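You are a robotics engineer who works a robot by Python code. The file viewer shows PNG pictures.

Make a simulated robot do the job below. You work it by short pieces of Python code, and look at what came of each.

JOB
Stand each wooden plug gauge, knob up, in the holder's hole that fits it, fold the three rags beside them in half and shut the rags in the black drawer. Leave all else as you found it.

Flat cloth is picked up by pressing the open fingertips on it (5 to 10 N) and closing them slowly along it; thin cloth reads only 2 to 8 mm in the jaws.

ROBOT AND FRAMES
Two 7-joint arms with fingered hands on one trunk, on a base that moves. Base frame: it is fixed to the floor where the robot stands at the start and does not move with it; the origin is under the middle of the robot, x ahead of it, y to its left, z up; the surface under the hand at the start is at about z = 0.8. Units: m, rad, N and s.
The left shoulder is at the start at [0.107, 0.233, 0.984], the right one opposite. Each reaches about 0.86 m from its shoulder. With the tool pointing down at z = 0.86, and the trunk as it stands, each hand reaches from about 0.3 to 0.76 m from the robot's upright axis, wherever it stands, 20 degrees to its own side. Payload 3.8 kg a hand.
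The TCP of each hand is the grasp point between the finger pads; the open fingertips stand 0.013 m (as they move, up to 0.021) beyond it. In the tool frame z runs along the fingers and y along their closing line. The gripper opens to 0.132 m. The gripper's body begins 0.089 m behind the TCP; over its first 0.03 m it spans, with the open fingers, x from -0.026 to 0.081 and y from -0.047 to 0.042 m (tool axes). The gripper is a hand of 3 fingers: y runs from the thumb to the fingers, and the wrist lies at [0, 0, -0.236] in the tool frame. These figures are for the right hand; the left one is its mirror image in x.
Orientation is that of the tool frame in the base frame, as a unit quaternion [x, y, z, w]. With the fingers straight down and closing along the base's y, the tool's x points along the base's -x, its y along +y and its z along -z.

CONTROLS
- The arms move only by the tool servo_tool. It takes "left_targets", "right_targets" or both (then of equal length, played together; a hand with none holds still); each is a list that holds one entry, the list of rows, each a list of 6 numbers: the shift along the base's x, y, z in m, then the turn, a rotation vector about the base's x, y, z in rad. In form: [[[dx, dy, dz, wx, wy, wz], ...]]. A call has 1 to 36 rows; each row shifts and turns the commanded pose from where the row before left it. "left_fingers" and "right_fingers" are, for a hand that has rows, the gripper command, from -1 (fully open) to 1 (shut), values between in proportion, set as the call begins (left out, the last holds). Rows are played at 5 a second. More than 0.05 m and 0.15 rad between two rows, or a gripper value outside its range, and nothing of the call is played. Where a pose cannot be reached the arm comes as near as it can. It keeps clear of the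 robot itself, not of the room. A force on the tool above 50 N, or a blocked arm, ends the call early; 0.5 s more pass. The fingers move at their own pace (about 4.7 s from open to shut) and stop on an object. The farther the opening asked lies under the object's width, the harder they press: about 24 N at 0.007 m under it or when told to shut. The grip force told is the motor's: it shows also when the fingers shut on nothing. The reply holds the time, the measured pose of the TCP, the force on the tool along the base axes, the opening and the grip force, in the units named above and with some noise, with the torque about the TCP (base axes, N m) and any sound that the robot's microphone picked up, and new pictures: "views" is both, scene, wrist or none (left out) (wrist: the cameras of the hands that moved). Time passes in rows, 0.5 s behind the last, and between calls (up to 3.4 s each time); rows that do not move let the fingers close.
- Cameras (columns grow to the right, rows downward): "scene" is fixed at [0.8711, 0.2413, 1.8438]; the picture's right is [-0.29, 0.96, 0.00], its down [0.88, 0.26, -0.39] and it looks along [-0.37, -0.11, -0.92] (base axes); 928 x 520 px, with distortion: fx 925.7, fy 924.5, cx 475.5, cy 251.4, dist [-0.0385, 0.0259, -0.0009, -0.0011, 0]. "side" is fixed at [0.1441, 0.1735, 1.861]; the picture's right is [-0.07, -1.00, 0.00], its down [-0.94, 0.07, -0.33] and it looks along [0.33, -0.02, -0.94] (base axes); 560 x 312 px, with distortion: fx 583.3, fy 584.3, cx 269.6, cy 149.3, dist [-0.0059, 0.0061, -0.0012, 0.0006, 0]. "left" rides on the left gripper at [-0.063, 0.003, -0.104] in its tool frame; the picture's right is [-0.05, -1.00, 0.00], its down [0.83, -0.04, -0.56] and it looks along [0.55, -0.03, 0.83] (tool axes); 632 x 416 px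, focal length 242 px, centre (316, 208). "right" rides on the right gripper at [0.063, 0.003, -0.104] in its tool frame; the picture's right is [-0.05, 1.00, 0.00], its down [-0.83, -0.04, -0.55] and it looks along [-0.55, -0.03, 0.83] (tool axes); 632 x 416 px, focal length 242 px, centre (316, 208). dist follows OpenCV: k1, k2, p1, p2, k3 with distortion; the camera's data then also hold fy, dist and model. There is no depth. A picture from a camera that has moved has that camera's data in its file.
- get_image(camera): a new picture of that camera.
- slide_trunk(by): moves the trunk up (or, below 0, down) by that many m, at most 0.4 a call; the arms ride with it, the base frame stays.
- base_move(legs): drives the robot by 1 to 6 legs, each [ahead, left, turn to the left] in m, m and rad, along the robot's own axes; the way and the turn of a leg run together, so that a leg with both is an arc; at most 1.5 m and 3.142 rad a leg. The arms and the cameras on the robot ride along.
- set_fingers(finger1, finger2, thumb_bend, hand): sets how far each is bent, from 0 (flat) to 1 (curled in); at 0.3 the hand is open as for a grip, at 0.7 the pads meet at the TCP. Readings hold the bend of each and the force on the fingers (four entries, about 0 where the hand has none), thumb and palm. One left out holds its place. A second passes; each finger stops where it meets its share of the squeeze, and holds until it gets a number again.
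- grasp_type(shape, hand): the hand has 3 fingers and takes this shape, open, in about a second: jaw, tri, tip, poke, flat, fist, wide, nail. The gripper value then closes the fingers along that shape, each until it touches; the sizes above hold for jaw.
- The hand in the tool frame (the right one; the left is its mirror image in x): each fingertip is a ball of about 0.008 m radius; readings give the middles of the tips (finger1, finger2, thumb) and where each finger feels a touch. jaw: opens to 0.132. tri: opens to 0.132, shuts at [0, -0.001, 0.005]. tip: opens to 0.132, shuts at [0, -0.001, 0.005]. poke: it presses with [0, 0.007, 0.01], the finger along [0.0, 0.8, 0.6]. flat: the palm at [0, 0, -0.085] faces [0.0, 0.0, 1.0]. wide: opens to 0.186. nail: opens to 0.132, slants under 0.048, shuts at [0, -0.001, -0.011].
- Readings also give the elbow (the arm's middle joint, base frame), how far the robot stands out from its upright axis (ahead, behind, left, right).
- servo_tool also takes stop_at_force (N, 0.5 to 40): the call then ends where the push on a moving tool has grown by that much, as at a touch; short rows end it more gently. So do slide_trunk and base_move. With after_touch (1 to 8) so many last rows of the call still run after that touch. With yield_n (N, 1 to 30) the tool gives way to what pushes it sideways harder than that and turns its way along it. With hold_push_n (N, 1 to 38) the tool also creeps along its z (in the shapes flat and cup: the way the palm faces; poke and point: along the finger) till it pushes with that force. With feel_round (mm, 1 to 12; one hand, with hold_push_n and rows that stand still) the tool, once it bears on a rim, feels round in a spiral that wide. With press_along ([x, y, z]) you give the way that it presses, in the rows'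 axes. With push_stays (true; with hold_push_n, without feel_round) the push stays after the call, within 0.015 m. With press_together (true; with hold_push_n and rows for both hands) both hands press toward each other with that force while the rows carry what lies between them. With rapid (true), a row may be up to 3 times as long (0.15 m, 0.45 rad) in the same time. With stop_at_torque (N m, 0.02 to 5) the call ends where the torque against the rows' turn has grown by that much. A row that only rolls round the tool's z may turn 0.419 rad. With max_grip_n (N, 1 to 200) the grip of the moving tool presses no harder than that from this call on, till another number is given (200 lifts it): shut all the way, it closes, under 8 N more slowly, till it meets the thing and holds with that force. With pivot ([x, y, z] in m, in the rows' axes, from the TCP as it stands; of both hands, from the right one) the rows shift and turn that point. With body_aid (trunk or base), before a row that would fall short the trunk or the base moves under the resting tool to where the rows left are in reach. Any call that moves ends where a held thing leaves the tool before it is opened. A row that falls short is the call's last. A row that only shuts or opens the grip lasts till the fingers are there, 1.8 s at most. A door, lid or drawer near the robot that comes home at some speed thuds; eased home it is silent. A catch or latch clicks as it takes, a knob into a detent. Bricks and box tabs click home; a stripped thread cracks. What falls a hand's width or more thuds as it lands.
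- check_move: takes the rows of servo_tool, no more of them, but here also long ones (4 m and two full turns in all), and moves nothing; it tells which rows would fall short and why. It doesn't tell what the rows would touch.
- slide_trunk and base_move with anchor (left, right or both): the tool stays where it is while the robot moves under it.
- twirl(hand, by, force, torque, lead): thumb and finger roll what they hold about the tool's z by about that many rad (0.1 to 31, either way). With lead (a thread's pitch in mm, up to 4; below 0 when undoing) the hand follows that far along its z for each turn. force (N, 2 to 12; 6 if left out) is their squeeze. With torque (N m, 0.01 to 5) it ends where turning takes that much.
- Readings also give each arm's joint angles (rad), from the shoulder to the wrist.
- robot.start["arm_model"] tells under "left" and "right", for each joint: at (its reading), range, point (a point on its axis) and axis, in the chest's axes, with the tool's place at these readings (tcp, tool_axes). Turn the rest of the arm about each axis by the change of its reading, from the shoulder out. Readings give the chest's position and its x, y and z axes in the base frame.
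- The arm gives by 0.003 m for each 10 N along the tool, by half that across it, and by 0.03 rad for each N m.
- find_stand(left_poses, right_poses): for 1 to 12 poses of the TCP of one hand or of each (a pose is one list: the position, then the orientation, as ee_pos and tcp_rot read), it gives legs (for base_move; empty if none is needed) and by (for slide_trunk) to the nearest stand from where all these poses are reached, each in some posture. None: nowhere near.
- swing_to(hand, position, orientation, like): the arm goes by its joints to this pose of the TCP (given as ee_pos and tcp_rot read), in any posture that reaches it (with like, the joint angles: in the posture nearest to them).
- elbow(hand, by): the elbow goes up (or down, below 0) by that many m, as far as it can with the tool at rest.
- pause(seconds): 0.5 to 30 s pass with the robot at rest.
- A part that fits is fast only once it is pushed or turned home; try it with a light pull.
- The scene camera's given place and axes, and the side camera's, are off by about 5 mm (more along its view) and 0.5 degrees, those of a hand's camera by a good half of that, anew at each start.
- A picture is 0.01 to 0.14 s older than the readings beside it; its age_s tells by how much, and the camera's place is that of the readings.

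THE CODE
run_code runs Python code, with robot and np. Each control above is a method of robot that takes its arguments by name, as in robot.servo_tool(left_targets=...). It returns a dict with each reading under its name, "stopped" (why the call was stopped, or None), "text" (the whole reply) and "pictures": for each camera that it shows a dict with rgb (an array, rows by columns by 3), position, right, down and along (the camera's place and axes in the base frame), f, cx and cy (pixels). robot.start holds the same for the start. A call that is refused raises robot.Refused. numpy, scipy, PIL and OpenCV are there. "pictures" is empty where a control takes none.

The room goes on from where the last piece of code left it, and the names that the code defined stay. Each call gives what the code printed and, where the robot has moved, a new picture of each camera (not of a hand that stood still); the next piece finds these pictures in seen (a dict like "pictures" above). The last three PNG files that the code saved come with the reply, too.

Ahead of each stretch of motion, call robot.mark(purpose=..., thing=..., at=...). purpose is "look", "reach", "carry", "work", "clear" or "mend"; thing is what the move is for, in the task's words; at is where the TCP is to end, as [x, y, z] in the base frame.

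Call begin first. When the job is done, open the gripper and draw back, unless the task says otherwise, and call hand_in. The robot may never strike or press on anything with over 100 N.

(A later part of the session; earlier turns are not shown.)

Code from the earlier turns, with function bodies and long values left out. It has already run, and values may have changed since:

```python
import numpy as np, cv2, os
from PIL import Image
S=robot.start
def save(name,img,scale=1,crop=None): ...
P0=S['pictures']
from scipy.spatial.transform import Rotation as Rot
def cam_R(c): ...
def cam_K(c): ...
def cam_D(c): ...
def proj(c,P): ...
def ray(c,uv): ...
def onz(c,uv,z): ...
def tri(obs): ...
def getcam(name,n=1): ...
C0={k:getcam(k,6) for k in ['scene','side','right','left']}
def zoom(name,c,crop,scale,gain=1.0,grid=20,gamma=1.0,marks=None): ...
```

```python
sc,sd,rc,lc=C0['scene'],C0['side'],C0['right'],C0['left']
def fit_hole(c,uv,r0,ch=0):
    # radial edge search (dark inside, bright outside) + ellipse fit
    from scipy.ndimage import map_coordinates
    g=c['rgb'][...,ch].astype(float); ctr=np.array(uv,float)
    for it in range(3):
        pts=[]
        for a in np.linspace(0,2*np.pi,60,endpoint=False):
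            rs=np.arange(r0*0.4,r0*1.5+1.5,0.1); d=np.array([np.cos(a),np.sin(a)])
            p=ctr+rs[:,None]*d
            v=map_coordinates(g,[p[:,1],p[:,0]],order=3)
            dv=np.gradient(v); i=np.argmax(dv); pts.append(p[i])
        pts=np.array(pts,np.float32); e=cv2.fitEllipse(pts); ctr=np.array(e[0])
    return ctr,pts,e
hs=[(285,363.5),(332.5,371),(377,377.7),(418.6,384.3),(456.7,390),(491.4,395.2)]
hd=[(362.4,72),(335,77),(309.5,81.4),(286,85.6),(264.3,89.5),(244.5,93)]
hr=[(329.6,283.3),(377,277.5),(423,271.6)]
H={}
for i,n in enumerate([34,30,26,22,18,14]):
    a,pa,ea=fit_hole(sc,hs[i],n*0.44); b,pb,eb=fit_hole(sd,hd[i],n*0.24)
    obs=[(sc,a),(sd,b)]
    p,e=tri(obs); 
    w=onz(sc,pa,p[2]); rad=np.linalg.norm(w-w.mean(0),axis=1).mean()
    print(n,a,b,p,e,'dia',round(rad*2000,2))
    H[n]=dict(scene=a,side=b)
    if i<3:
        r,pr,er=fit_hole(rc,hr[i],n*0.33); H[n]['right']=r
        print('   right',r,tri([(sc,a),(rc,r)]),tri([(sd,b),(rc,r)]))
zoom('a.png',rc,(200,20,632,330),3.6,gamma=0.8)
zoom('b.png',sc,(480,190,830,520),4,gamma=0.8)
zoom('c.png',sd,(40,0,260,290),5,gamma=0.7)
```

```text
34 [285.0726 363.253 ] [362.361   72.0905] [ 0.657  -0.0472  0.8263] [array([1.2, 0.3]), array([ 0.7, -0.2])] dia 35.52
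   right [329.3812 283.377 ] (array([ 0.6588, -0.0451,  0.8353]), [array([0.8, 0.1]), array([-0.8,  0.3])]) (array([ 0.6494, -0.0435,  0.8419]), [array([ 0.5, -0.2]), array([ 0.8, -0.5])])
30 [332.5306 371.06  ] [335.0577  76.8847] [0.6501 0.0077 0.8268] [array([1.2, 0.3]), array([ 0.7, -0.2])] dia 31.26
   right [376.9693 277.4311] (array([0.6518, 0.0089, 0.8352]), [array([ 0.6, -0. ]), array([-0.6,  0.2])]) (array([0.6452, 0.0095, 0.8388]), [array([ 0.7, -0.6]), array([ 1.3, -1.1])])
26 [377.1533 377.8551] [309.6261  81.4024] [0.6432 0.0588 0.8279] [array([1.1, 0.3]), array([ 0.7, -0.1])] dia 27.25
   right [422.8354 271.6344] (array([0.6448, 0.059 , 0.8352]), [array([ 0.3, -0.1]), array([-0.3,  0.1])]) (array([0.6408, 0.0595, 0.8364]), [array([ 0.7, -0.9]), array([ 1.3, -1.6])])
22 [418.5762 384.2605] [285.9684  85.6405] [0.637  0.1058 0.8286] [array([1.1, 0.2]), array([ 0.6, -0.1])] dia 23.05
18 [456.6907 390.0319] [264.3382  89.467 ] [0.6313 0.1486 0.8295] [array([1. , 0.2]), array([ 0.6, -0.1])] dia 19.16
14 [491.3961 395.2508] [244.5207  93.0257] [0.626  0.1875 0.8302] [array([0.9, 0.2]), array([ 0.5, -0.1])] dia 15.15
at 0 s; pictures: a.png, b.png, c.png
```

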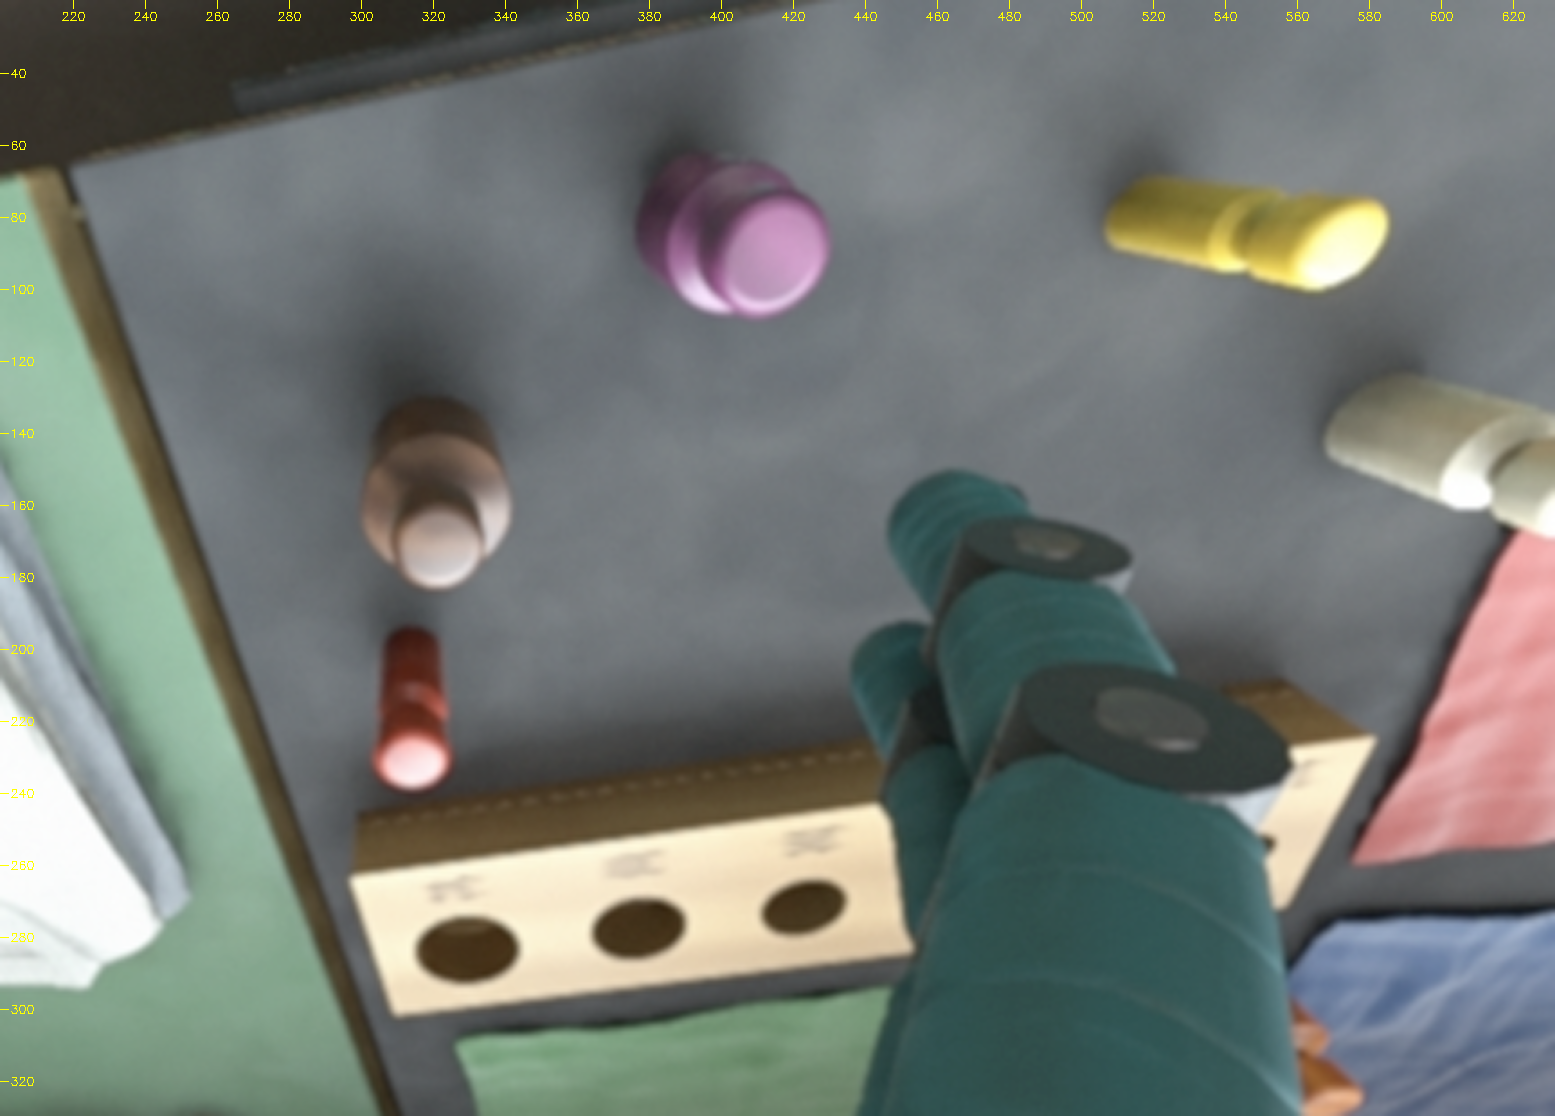

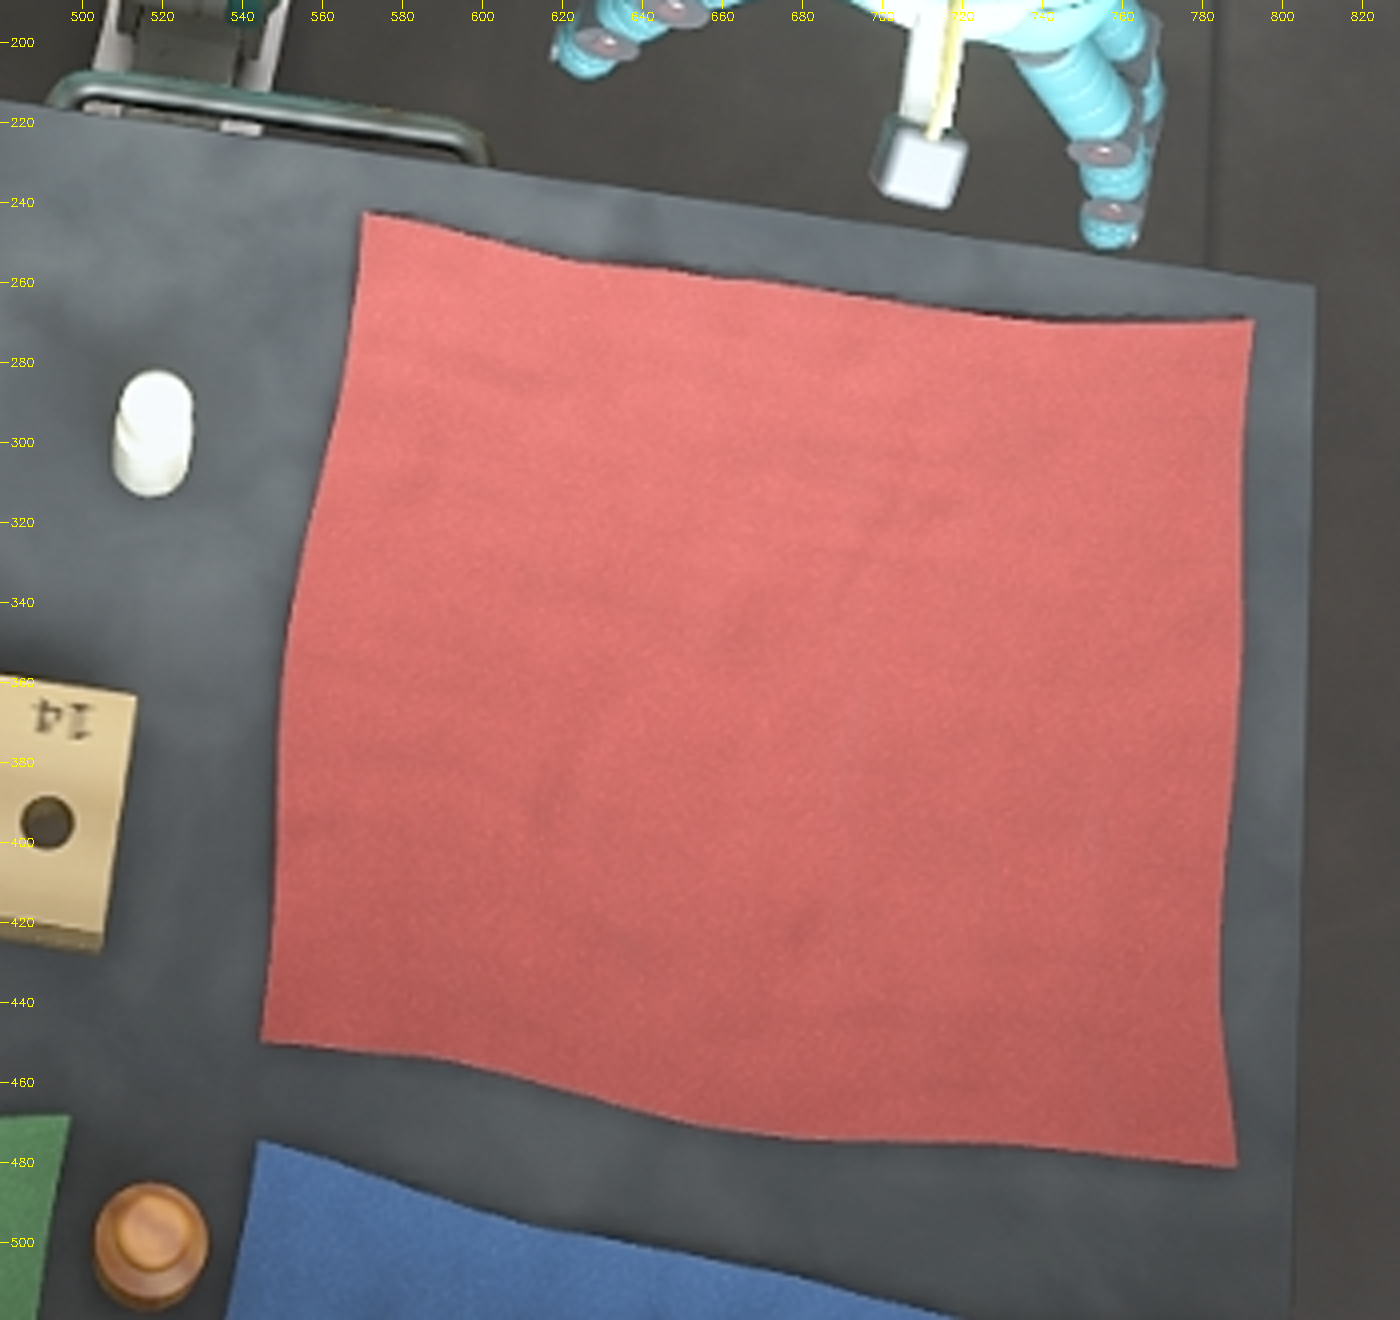

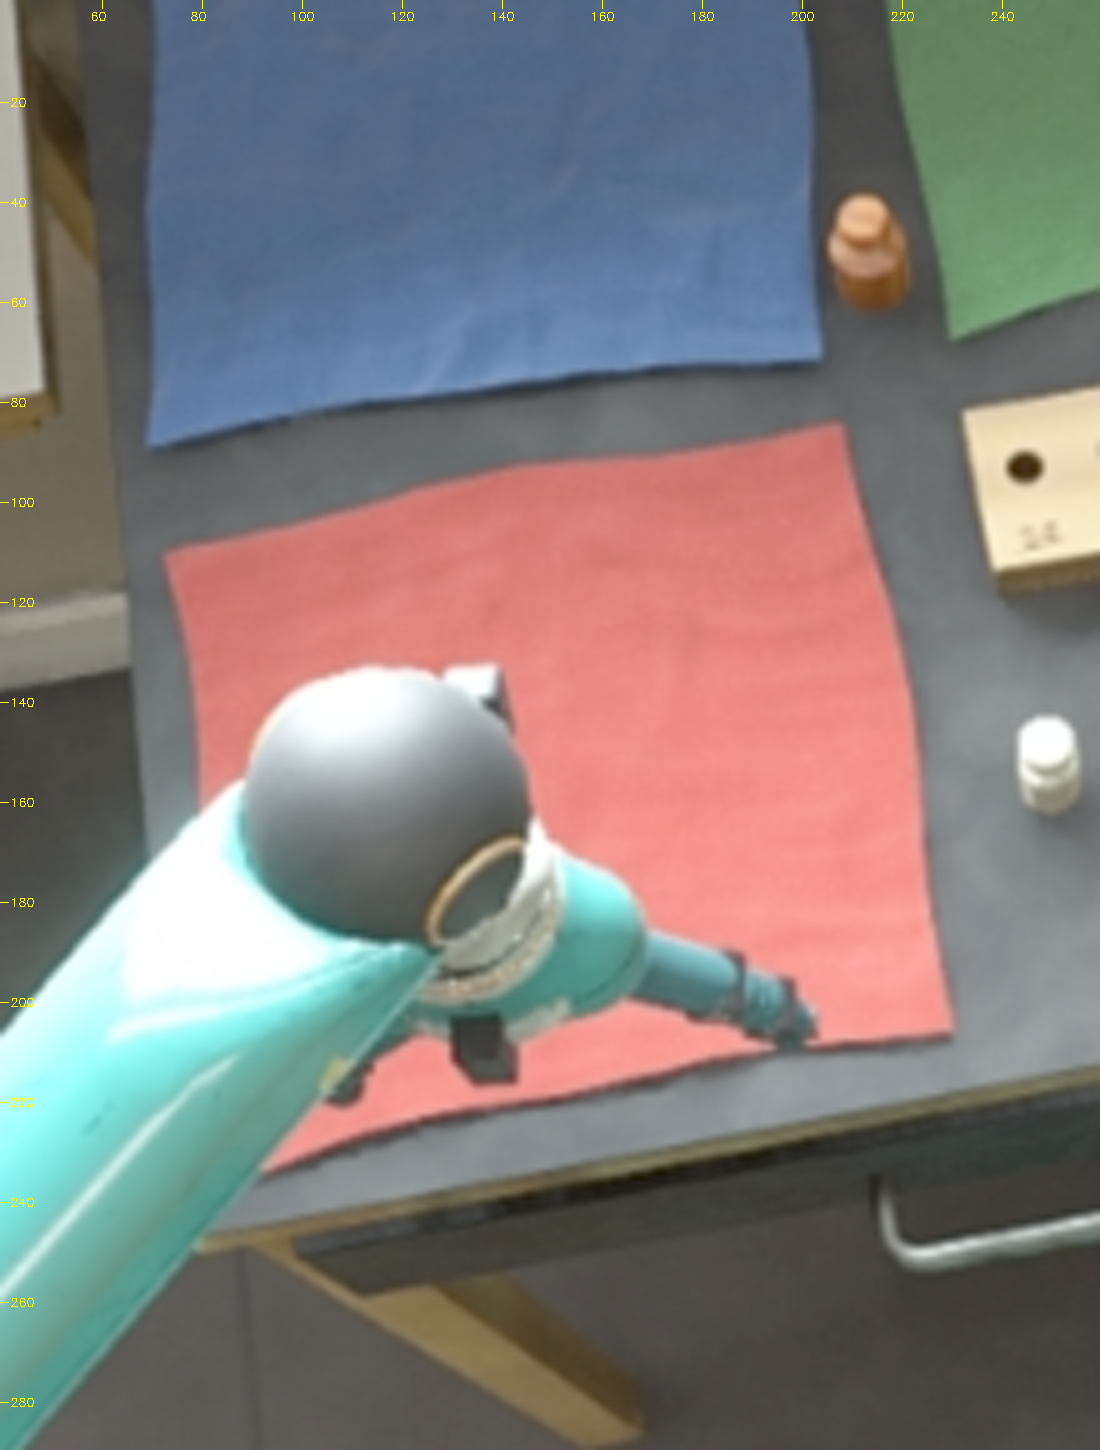

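```python
from scipy.optimize import least_squares
def adj(c,d):
    c=dict(c); R=cam_R(c)@Rot.from_rotvec(d[3:]).as_matrix().T
    c['right'],c['down'],c['along']=R; c['position']=np.array(c['position'])+d[:3]; return c
OB={ # name:(level, {cam:uv})
'hNR':('h',dict(scene=(267.6,326.2),side=(382.2,87.2),right=(296.9,263.3))),
'hFR':('h',dict(scene=(253.3,383.3),side=(373.6,56.8),right=(309,302))),
'hNL':('h',dict(scene=(513.5,363.4),side=(238,113.6),right=(581.7,224.3))),
'hFL':('h',dict(scene=(505,422.6),side=(231.6,81.7))),
'tNR':('t',dict(scene=(294.5,188.5),side=(414.6,181.6),right=(218.8,65))),
'tNL':('t',dict(scene=(808,261))),
'rNR':('c',dict(scene=(569.9,242),side=(229.8,206),left=(465.2,118.3))),
'rFR':('c',dict(scene=(544.4,449.6),side=(208,84),right=(575,259.6))),
'rFL':('c',dict(scene=(788.4,480.7),side=(72,110))),
'rNL':('c',dict(scene=(792.5,269.2),left=(167.7,147.4))),
'bNR':('c',dict(scene=(543.8,474),side=(203.8,71.3))),
'bNL':('c',dict(side=(68.5,88.8))),
'gNL':('c',dict(scene=(497,468),side=(229.4,67.6))),
'gNR':('c',dict(scene=(257.5,440),side=(358.3,40),right=(326,309))),
'p34':('p',dict(scene=(325.8,235.5),side=(376,141),right=(321.3,172))),
'p26':('p',dict(side=(347,169.3),right=(413.5,89))),
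'p14':('p',dict(scene=(466,234.5),side=(293,171),right=(572,87))),
'p22':('p',dict(scene=(518.5,290),side=(249.2,147.7))),
'p18':('p',dict(scene=(301.3,276.7),right=(314,232))),
'p30':('p',dict(scene=(518.5,496),side=(212.3,42.7))),
}
for n in H: OB['H%d'%n]=('h',H[n])
names=list(OB); cams=['scene','side','right','left']
lv0=dict(h=0.833,t=0.80,p=0.86)
def unpack(x):
    D={k:x[6*i:6*i+6] for i,k in enumerate(cams)}; lv=dict(h=x[24],t=x[25],c=x[25]+0.002,p=x[26])
    P={n:np.r_[x[27+2*i:29+2*i],lv[OB[n][0]]] for i,n in enumerate(names)}
    return D,lv,P
def res(x):
    D,lv,P=unpack(x); r=[]
    cc={k:adj(C0[k],D[k]) for k in cams}
    for k in cams:
        s=(0.004,0.006) if k in('scene','side') else (0.003,0.005)
        r+=list(D[k][:3]/s[0])+list(D[k][3:]/s[1])
    for n in names:
        for k,uv in OB[n][1].items():
            r+=list((proj(cc[k],P[n])[0]-uv)/(0.15 if n[0]=='H' else 0.6))
    return np.array(r)
x0=np.r_[np.zeros(24),0.833,0.8,0.86,np.concatenate([onz(C0[list(OB[n][1])[0]],list(OB[n][1].values())[0],lv0.get(OB[n][0],0.8))[:2] for n in names])]
sol=least_squares(res,x0,loss='soft_l1',x_scale=0.001)
D,lv,PT=unpack(sol.x); print(D,lv)
CA={k:adj(C0[k],D[k]) for k in cams}
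for n in names: print(n,PT[n],{k:np.round(proj(CA[k],PT[n])[0]-uv,1).tolist() for k,uv in OB[n][1].items()})
v=PT['tNL']-PT['tNR']; print('table width',np.linalg.norm(v),'yaw',np.degrees(np.arctan2(-v[0],v[1])))
v=PT['H14']-PT['H34']; print('holder yaw',np.degrees(np.arctan2(-v[0],v[1])))
for nm,uv in dict(gFR=(349,382),gFL=(423,378),tFR=(328,386),bF=(600,364),bF2=(630,361)).items(): print(nm,onz(CA['right'],uv,lv['t']))
print('handle',tri([(CA['scene'],(548,217)),(CA['side'],(254.5,245)),(CA['left'],(446,155))]))
print('handle R',tri([(CA['scene'],(497,211)),(CA['side'],(287,237.5)),(CA['left'],(500,149))]))
print('handle L',tri([(CA['scene'],(597,225)),(CA['side'],(219,250)),(CA['left'],(393,157))]))
```

```text
{'scene': array([ 0.0003,  0.0005, -0.0028, -0.0018, -0.001 , -0.0054]), 'side': array([ 0.0002, -0.0009, -0.    , -0.0037, -0.0009,  0.0054]), 'right': array([-0.0028, -0.0032, -0.0011,  0.0028,  0.0084, -0.0022]), 'left': array([ 0.0022,  0.0039,  0.0037,  0.0039, -0.0004,  0.0045])} {'h': np.float64(0.8291537969269168), 't': np.float64(0.8013547950183461), 'c': np.float64(0.8033547950183461), 'p': np.float64(0.85149746913464)}
hNR [ 0.6226 -0.082   0.8292] {'scene': [0.1, 0.2], 'side': [-0.0, 0.3], 'right': [-0.2, -0.0]}
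hFR [ 0.6901 -0.0733  0.8292] {'scene': [-0.2, 0.2], 'side': [-0.1, 0.1], 'right': [0.0, -0.6]}
hNL [0.5855 0.2007 0.8292] {'scene': [0.2, 0.3], 'side': [0.2, -0.2], 'right': [-0.1, -0.5]}
hFL [0.6531 0.2097 0.8292] {'scene': [0.2, 0.1], 'side': [0.4, 0.1]}
tNR [ 0.4356 -0.1249  0.8014] {'scene': [0.2, -0.4], 'side': [0.0, 0.6], 'right': [-0.0, 0.4]}
tNL [0.353  0.5096 0.8014] {'scene': [-0.0, 0.0]}
rNR [0.4108 0.2249 0.8034] {'scene': [0.3, -0.1], 'side': [0.5, 0.2], 'left': [0.0, -0.2]}
rFR [0.6644 0.2589 0.8034] {'scene': [-0.3, -0.1], 'side': [-0.0, -0.2], 'right': [0.3, 0.1]}
rFL [0.6228 0.5279 0.8034] {'scene': [-0.1, 0.2], 'side': [-0.0, 0.7]}
rNL [0.3704 0.4923 0.8034] {'scene': [-0.2, 0.2], 'left': [-0.1, 0.2]}
bNR [0.691  0.2657 0.8034] {'scene': [0.1, 0.3], 'side': [0.4, 0.8]}
bNL [0.6708 0.5371 0.8034] {'side': [-0.0, -0.0]}
gNL [0.6987 0.2141 0.8034] {'scene': [0.2, -0.1], 'side': [0.2, -0.4]}
gNR [ 0.745  -0.0528  0.8034] {'scene': [-0.1, -0.0], 'side': [-0.2, -0.2], 'right': [0.0, -0.3]}
p34 [ 0.505  -0.0508  0.8515] {'scene': [-0.6, 0.3], 'side': [-0.2, -0.1], 'right': [0.1, -0.4]}
p26 [0.453  0.0081 0.8515] {'side': [0.1, 0.4], 'right': [0.0, 0.1]}
p14 [0.4572 0.1058 0.8515] {'scene': [-0.6, -0.2], 'side': [0.2, -0.2], 'right': [0.4, 0.1]}
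p22 [0.5066 0.1836 0.8515] {'scene': [-0.1, -0.1], 'side': [-0.2, -0.0]}
p18 [ 0.5615 -0.0596  0.8515] {'scene': [-0.1, 0.4], 'right': [-0.0, -0.4]}
p30 [0.7287 0.2446 0.8515] {'scene': [-0.2, 0.1], 'side': [-0.3, 0.2]}
H34 [ 0.6579 -0.0473  0.8292] {'scene': [-0.0, 0.0], 'side': [-0.0, 0.1], 'right': [0.0, 0.0]}
H30 [0.6512 0.0074 0.8292] {'scene': [0.1, -0.1], 'side': [0.0, -0.0], 'right': [-0.0, 0.1]}
H26 [0.6445 0.0581 0.8292] {'scene': [0.0, 0.0], 'side': [-0.0, -0.0], 'right': [-0.0, -0.0]}
H22 [0.6384 0.105  0.8292] {'scene': [0.0, -0.0], 'side': [0.0, -0.1]}
H18 [0.6328 0.1477 0.8292] {'scene': [-0.0, -0.0], 'side': [-0.0, -0.0]}
H14 [0.6276 0.1866 0.8292] {'scene': [-0.0, -0.0], 'side': [-0.0, -0.0]}
table width 0.6398275052272542 yaw 7.418789268026211
holder yaw 7.391754950958448
gFR [ 0.9979 -0.0139  0.8014]
gFL [0.9904 0.1339 0.8014]
tFR [ 1.0138 -0.057   0.8014]
bF [0.9545 0.4585 0.8014]
bF2 [0.9463 0.5083 0.8014]
handle (array([0.3497, 0.1856, 0.7266]), [array([-0.6, -0.4]), array([-0.4,  0. ]), array([-0.1, -0.3])])
handle R (array([0.3605, 0.1198, 0.7264]), [array([0.4, 0.1]), array([ 0.3, -0.1]), array([-0.1,  0.1])])
handle L (array([0.344 , 0.253 , 0.7285]), [array([1. , 0.2]), array([ 0.6, -0. ]), array([ 0.2, -0. ])])
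at 0 s; pictures: none, as the robot has not moved
```

```python
yaw=np.radians(7.4); U=np.array([np.cos(yaw),np.sin(yaw),0]); V=np.array([-np.sin(yaw),np.cos(yaw),0]); Z=np.array([0,0,1.])
T0=(PT['tNR']+PT['tNL'])/2; T0[2]=0
def T(u,v,z): return T0+u*U+v*V+z*Z
def toT(p): p=np.array(p)-T0; return np.array([p@U,p@V,p[2]]) if p.ndim==1 else np.c_[p@U,p@V,p[:,2]]
for n in names: print(n,toT(PT[n]))
def circ(p,r,n=36,R=np.eye(3)):
    a=np.linspace(0,2*np.pi,n,endpoint=False); return np.array(p)+r*np.c_[np.cos(a),np.sin(a),0*a]@R.T
zt=lv['t']
kn={34:0.009,26:0.01,14:0.007,22:0.0095,18:0.009,30:0.0095}
def plugpts(n,xy):
    return np.vstack([circ([*xy,zt],n/2000),circ([*xy,zt+0.028],n/2000),circ([*xy,zt+0.038],kn[n]),circ([*xy,zt+0.049],kn[n])])
allp=np.vstack([plugpts(n,PT['p%d'%n][:2]) for n in kn])
zoom('a.png',rc,(280,40,632,250),5,gamma=0.8,marks=proj(CA['right'],allp))
zoom('b.png',sc,(280,195,540,325),7,gamma=0.9,marks=proj(CA['scene'],allp))
```

```text
hNR [ 0.191  -0.3015  0.8292]
hFR [ 0.2591 -0.3016  0.8292]
hNL [ 0.1907 -0.0164  0.8292]
hFL [ 0.2588 -0.0161  0.8292]
tNR [ 0.0001 -0.3199  0.8014]
tNL [-0.0001  0.3199  0.8014]
rNR [0.0205 0.0302 0.8034]
rFR [0.2764 0.0312 0.8034]
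rFL [0.2698 0.3033 0.8034]
rNL [0.0149 0.3005 0.8034]
bNR [0.3036 0.0345 0.8034]
bNL [0.3186 0.3063 0.8034]
gNL [ 0.3046 -0.0177  0.8034]
gNR [ 0.3161 -0.2883  0.8034]
p34 [ 0.0785 -0.2554  0.8515]
p26 [ 0.0344 -0.1902  0.8515]
p14 [ 0.0512 -0.0939  0.8515]
p22 [ 0.1102 -0.0232  0.8515]
p18 [ 0.1334 -0.2714  0.8515]
p30 [0.3383 0.0087 0.8515]
H34 [ 0.2305 -0.2716  0.8292]
H30 [ 0.2309 -0.2165  0.8292]
H26 [ 0.2308 -0.1653  0.8292]
H22 [ 0.2308 -0.1181  0.8292]
H18 [ 0.2307 -0.075   0.8292]
H14 [ 0.2306 -0.0358  0.8292]
at 0 s; pictures: a.png, b.png
```

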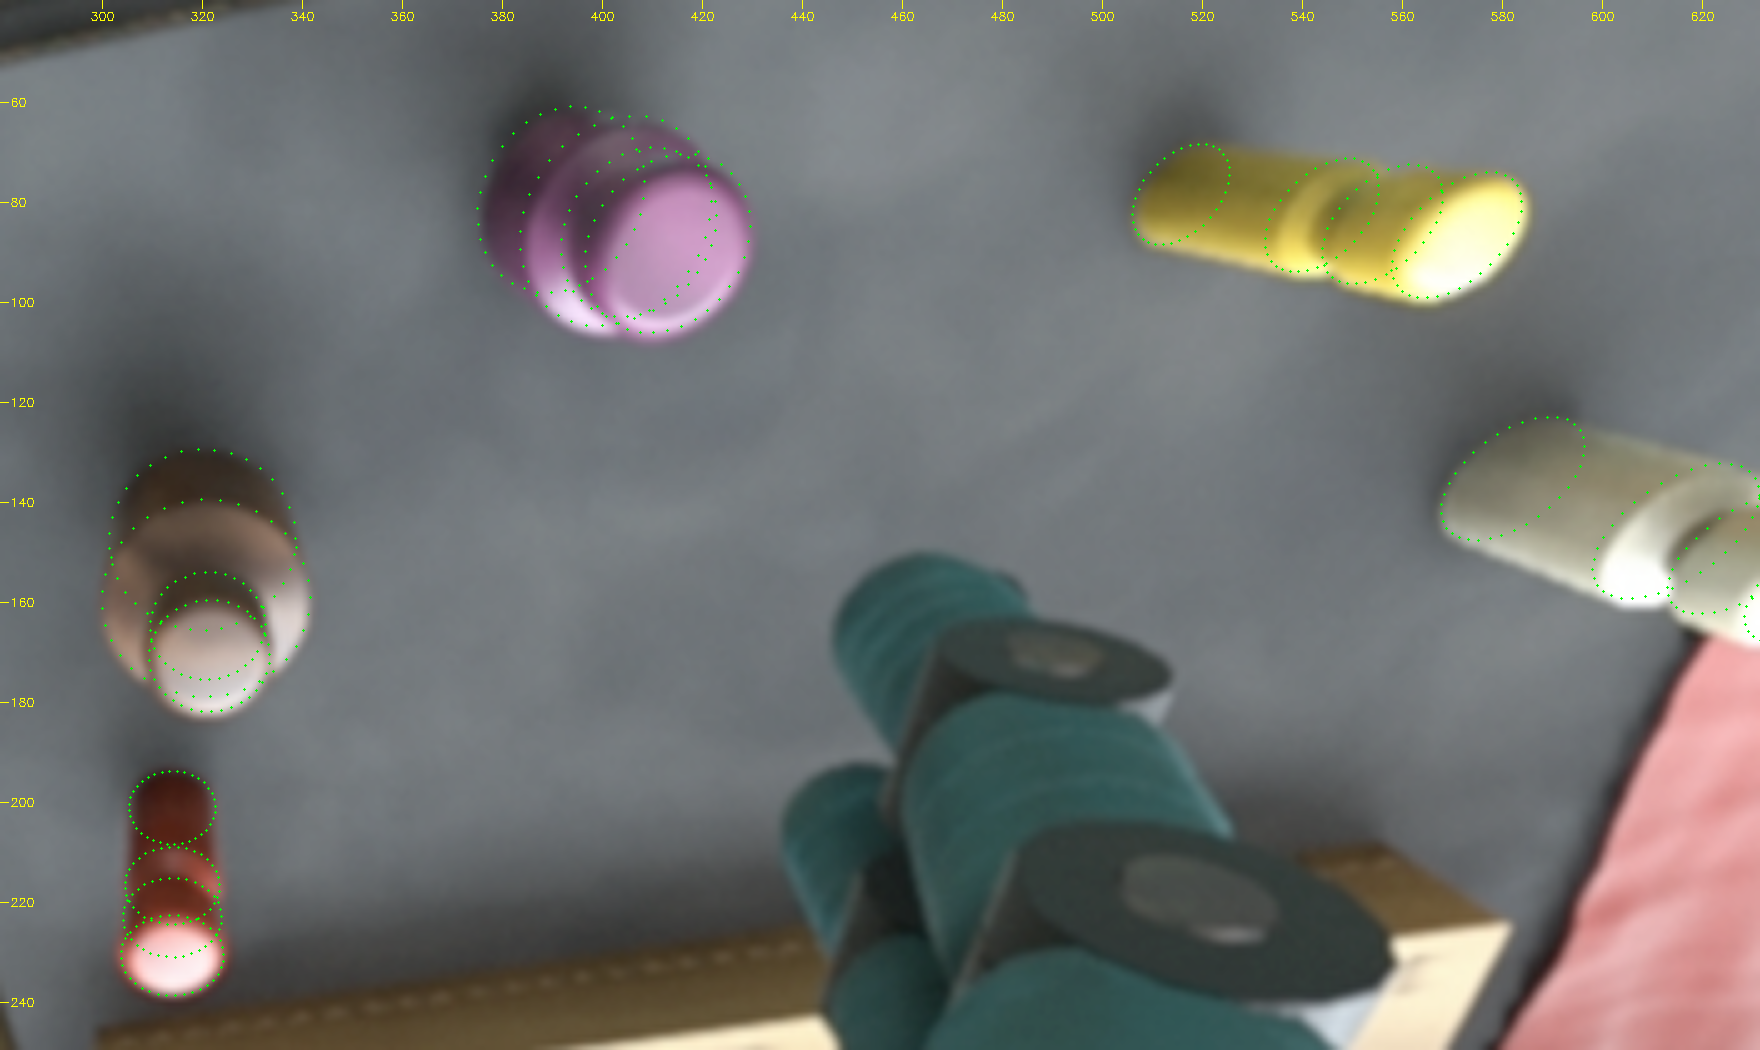

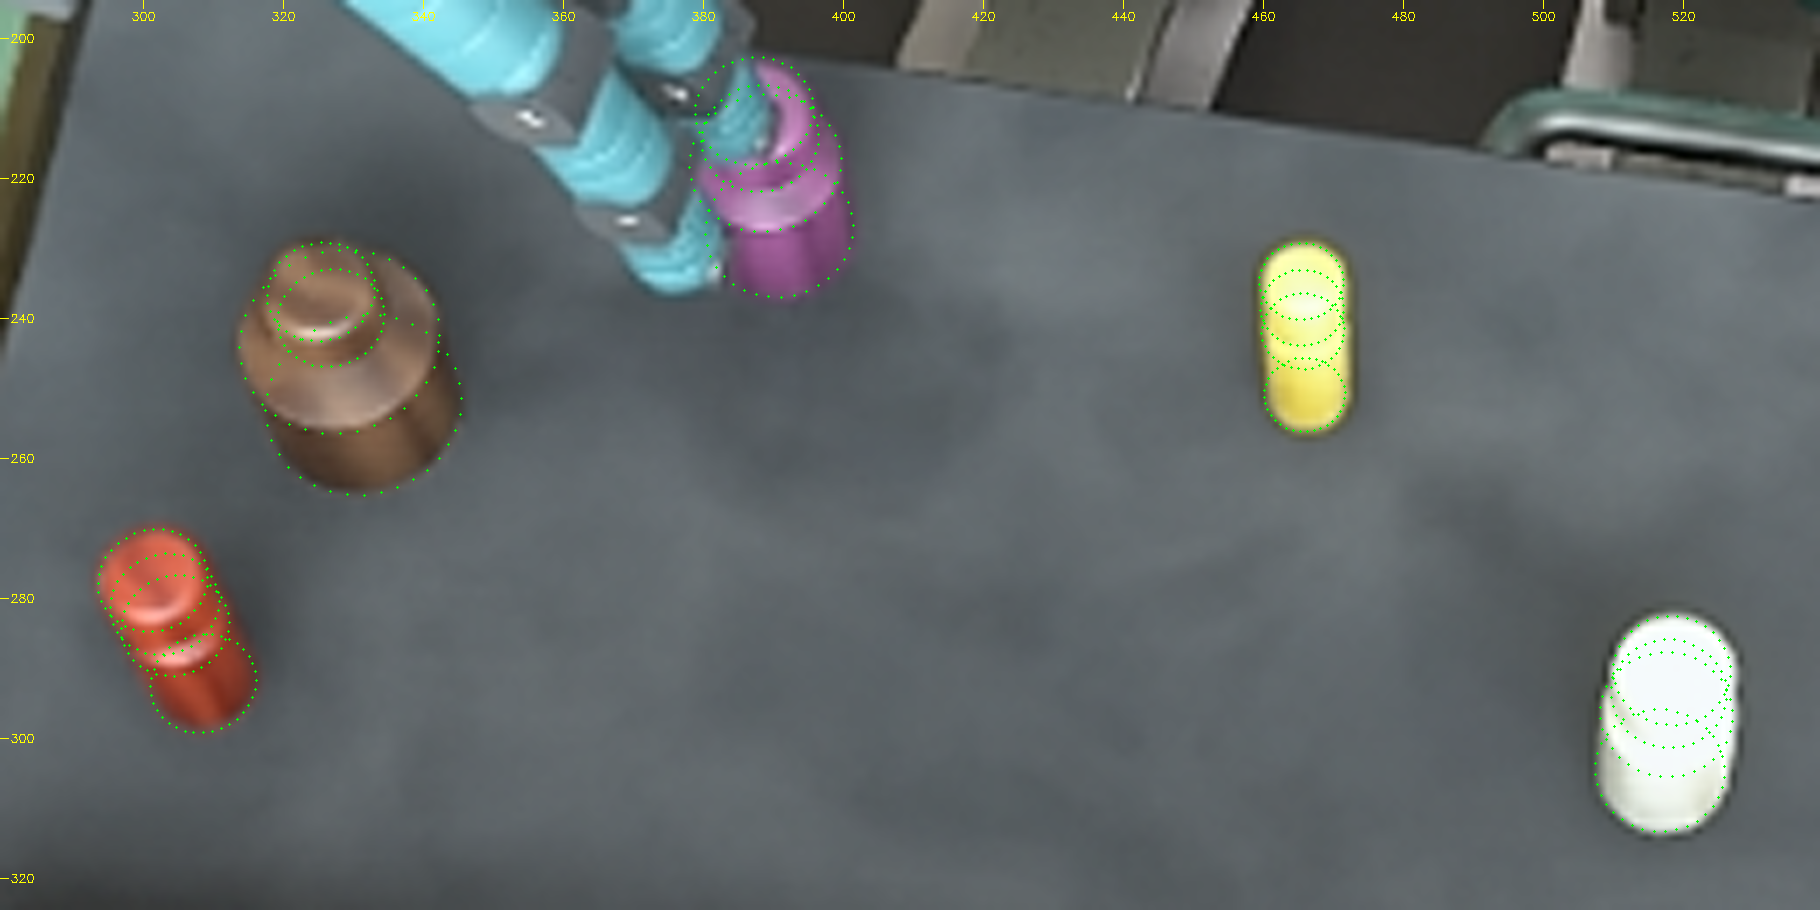

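```python
def Rtool(yawy,tilt=None):
    # tool z down, tool y at heading yawy (rad, base frame)
    y=np.array([np.cos(yawy),np.sin(yawy),0]); z=np.array([0,0,-1.]); x=np.cross(y,z)
    R=np.c_[x,y,z]
    if tilt is not None: R=Rot.from_rotvec(tilt).as_matrix()@R
    return R
def pose(p,R): return [float(v) for v in list(p)+list(Rot.from_matrix(R).as_quat())]
Ru=Rtool(yaw)
def fs(**k):
    try:
        r=robot.find_stand(**k); print({a:b for a,b in r.items() if a not in('pictures',)})
    except robot.Refused as e: print('refused',e)
up=lambda n,z:np.r_[PT[n][:2],z]
fs(right_poses=[pose(up(n,z),Ru) for n,z in [('p34',.855),('p18',.855),('p26',.855),('p14',.855),('H34',.9),('H14',.9),('H18',.9)]])
fs(right_poses=[pose(up(n,z),Ru) for n,z in [('p34',.855),('p18',.855),('p26',.855),('p14',.855),('p22',.855),('p30',.855),('p30',.92),('H34',.9),('H14',.9),('H18',.9)]])
fs(left_poses=[pose(up(n,z),Ru) for n,z in [('p14',.855),('p22',.855),('p30',.855),('p30',.92),('H30',.9),('H14',.9),('H22',.9)]])
Rv=Rtool(yaw+np.pi/2)
fs(left_poses=[pose(T(.54,.28,.815),Ru)],right_poses=[pose(T(.54,.06,.815),Ru)])
fs(left_poses=[pose(T(.54,-.04,.815),Ru)],right_poses=[pose(T(.54,-.26,.815),Ru)])
print('Lknee',tri([(CA['scene'],(525,165)),(CA['left'],(400,192))]))
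print('Lfoot',tri([(CA['scene'],(523,217)),(CA['left'],(371,150))]))
print('Rknee',tri([(CA['scene'],(412,133)),(CA['left'],(472,192))]))
zoom('a.png',sc,(340,0,720,240),4.5,gamma=0.8)
zoom('b.png',lc,(340,130,632,416),4.5,gamma=0.9)
```

```text
{'stopped': None, 'text': 'legs: [[0.15, 0.15, 0.0]]\nby: 0.0', 'legs': [[0.15, 0.15, 0.0]], 'by': 0.0}
{'stopped': None, 'text': 'legs: [[0.075, 0.225, 0.0], [0.0, 0.0, 0.524]]\nby: -0.1', 'legs': [[0.075, 0.225, 0.0], [0.0, 0.0, 0.524]], 'by': -0.1}
{'stopped': None, 'text': 'legs: [[0.15, 0.075, 0.0], [0.0, 0.0, -0.262]]\nby: 0.0', 'legs': [[0.15, 0.075, 0.0], [0.0, 0.0, -0.262]], 'by': 0.0}
{'stopped': None, 'text': 'legs: [[0.45, 0.825, 0.0], [0.0, 0.0, -0.524]]\nby: -0.2', 'legs': [[0.45, 0.825, 0.0], [0.0, 0.0, -0.524]], 'by': -0.2}
{'stopped': None, 'text': 'legs: None\nby: None', 'legs': None, 'by': None}
Lknee (array([0.1359, 0.1103, 0.4442]), [array([-0.2,  0.7]), array([-0.1,  0.5])])
Lfoot (array([0.1295, 0.1254, 0.1684]), [array([ 3.4, 13.6]), array([3.1, 6.8])])
Rknee (array([ 0.1357, -0.0938,  0.4393]), [array([-1.1,  4.6]), array([-0.3,  2.9])])
at 0 s; pictures: scene, side, a.png, b.png
```

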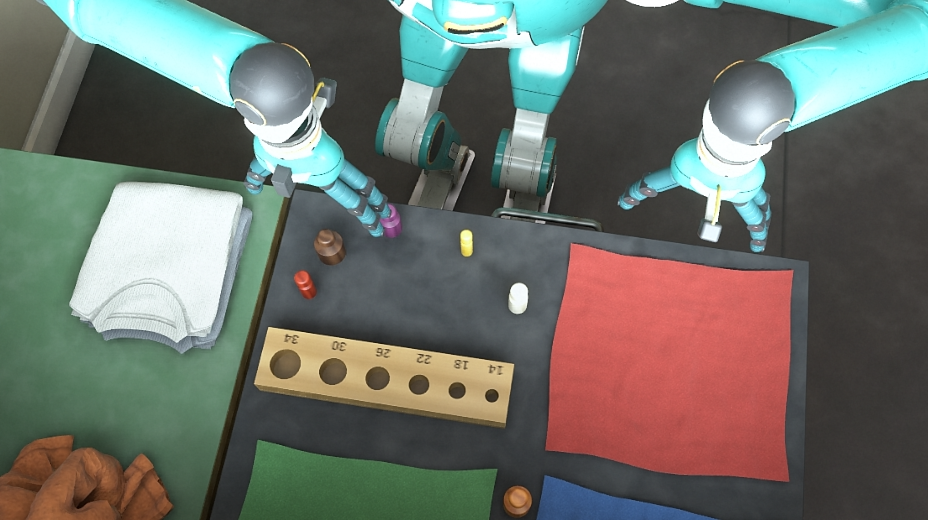

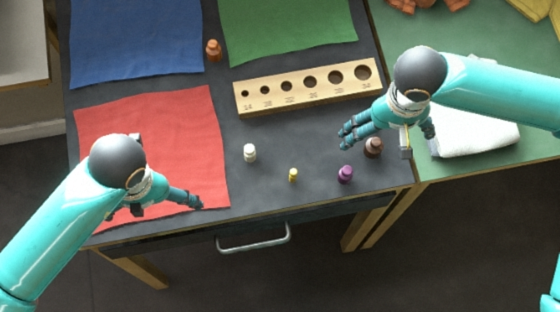

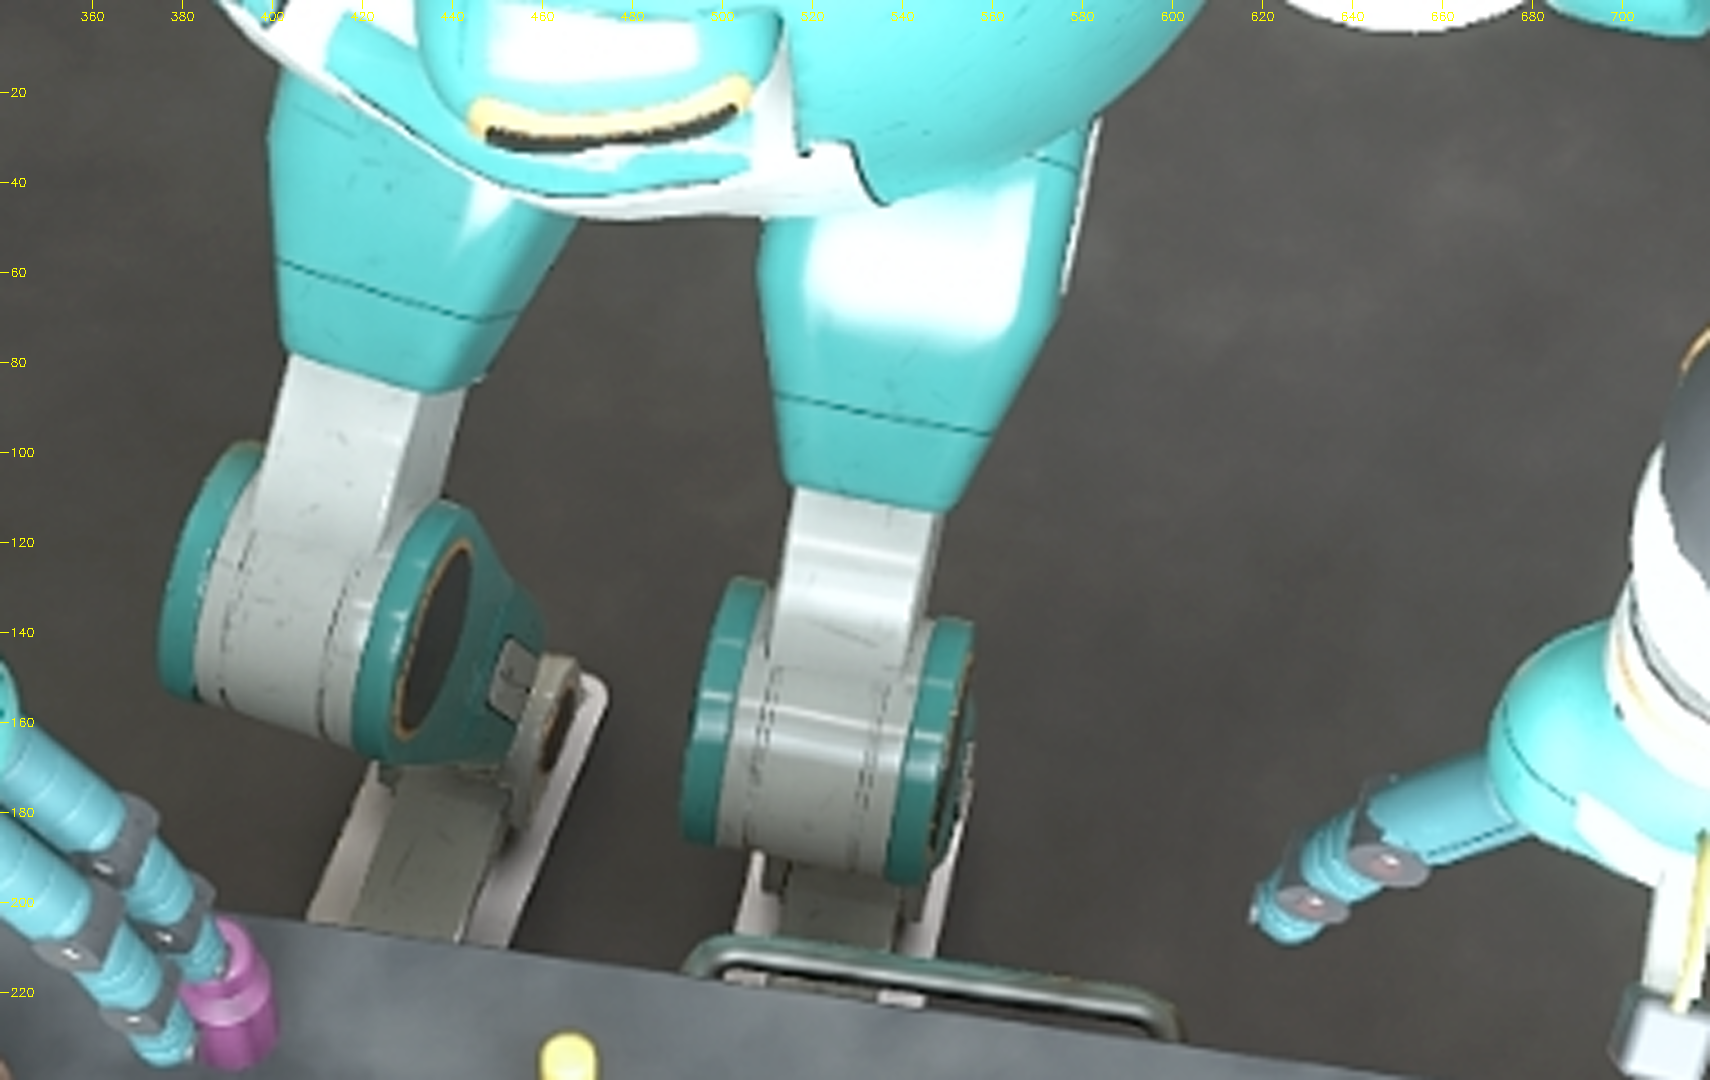

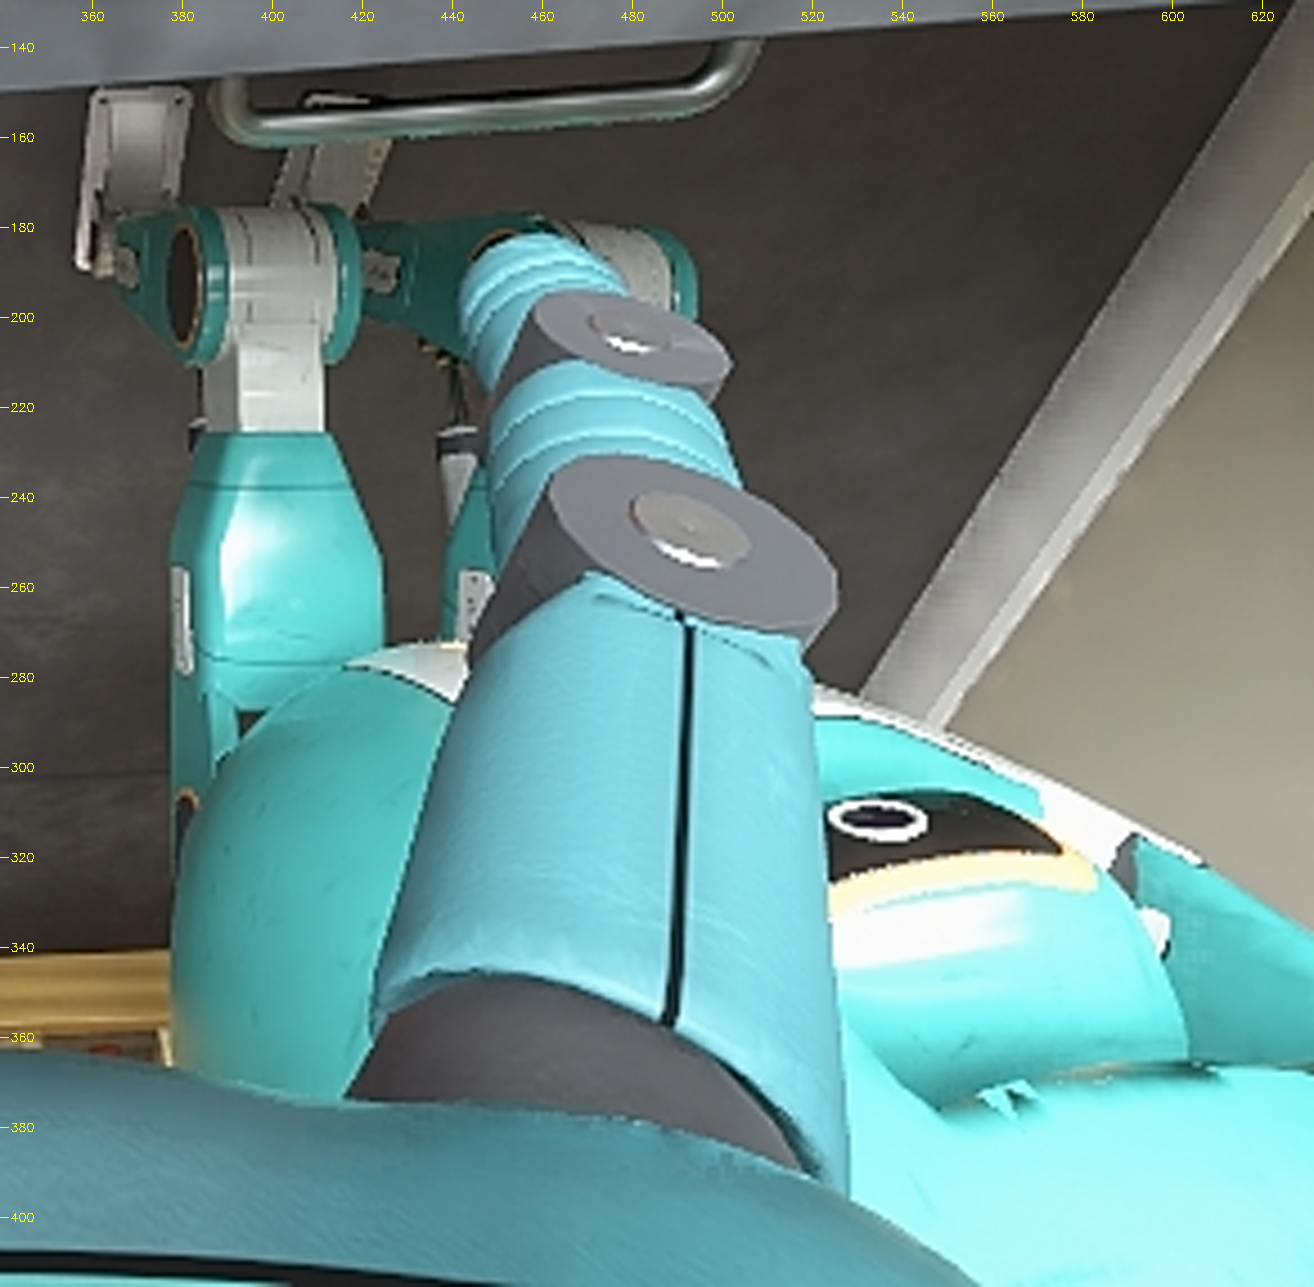

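```python
def ony(c,uv,y):
    d=ray(c,uv)[0]; t=(y-c['position'][1])/d[1]; return c['position']+d*t
print('visor',tri([(CA['scene'],(475,27)),(CA['left'],(545,322))]))
for z in (0.7,0.8,0.9,1.0): print('scene tangent',onz(CA['scene'],(480,48),z))
for uv in [(417,277),(443,272),(520,281),(550,293),(400,288),(385,305)]:
    print(uv,[ony(CA['left'],uv,y) for y in (0.0,0.06,0.12)])
def fs(**k):
    try:
        r=robot.find_stand(**k)
    except robot.Refused as e: print('refused',e); return
    if r['legs'] is None: return None
    x,y,h=S['robot x, y, heading'] if 'last' not in globals() else last['robot x, y, heading']
    for a,l,t in r['legs']:
        x+=a*np.cos(h)-l*np.sin(h); y+=a*np.sin(h)+l*np.cos(h); h+=t
    return np.round(toT([x,y,0])[:2],3).tolist(), round(np.degrees(h-yaw)), r['by']
for u in (.36,.40,.44,.48,.52,.55):
    print(u,'1h',fs(right_poses=[pose(T(u,-.26,.815),Ru)]),'2h',fs(left_poses=[pose(T(u,-.04,.815),Ru)],right_poses=[pose(T(u,-.26,.815),Ru)]))
for t in (10,20,30,45):
    Rt=Rtool(yaw,-V*np.radians(t))
    print('tilt',t,Rt[:,2],fs(left_poses=[pose(T(.54,-.04,.815),Rt)],right_poses=[pose(T(.54,-.26,.815),Rt)]),fs(left_poses=[pose(T(.54,.28,.815),Rt)],right_poses=[pose(T(.54,.06,.815),Rt)]))
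```

```text
visor (array([0.1603, 0.0303, 0.8337]), [array([-0.,  0.]), array([-0.,  0.])])
scene tangent [0.0999 0.0198 0.7   ]
scene tangent [0.1675 0.0393 0.8   ]
scene tangent [0.2351 0.0587 0.9   ]
scene tangent [0.3027 0.0782 1.    ]
(417, 277) [array([-0.1451,  0.    ,  0.4937]), array([-0.0444,  0.06  ,  0.5825]), array([0.0564, 0.12  , 0.6713])]
(443, 272) [array([-0.0172,  0.    ,  0.5864]), array([0.0621, 0.06  , 0.6596]), array([0.1413, 0.12  , 0.7329])]
(520, 281) [array([0.1478, 0.    , 0.7525]), array([0.1994, 0.06  , 0.7979]), array([0.2509, 0.12  , 0.8432])]
(550, 293) [array([0.1738, 0.    , 0.7959]), array([0.221, 0.06 , 0.834]), array([0.2682, 0.12  , 0.8721])]
(400, 288) [array([-0.2887,  0.    ,  0.4239]), array([-0.1639,  0.06  ,  0.5244]), array([-0.039,  0.12 ,  0.625])]
(385, 305) [array([-0.4886,  0.    ,  0.359 ]), array([-0.3302,  0.06  ,  0.4704]), array([-0.1718,  0.12  ,  0.5819])]
0.36 1h ([-0.175, -0.022], -7, 0.0) 2h ([-0.175, -0.022], -7, 0.0)
0.4 1h ([-0.175, -0.022], -7, 0.0) 2h ([-0.175, -0.022], -7, 0.0)
0.44 1h ([-0.175, -0.022], 8, 0.0) 2h ([-0.175, -0.022], -7, 0.0)
0.48 1h ([-0.175, -0.022], 23, 0.0) 2h ([-0.175, -0.022], -7, 0.0)
0.52 1h ([-0.175, -0.022], 23, 0.0) 2h None
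0.55 1h ([-0.175, -0.022], 53, 0.0) 2h None
tilt 10 [ 0.1722  0.0224 -0.9848] None ([0.134, 0.619], -37, -0.2)
tilt 20 [ 0.3392  0.0441 -0.9397] ([-0.175, -0.022], -7, 0.0) ([0.134, 0.619], -37, 0.1)
tilt 30 [ 0.4958  0.0644 -0.866 ] ([-0.175, -0.022], -7, 0.0) ([-0.175, -0.022], 8, 0.0)
tilt 45 [ 0.7012  0.0911 -0.7071] ([-0.175, -0.022], -7, 0.0) ([-0.175, -0.022], 8, 0.0)
at 0 s; pictures: scene, side
```

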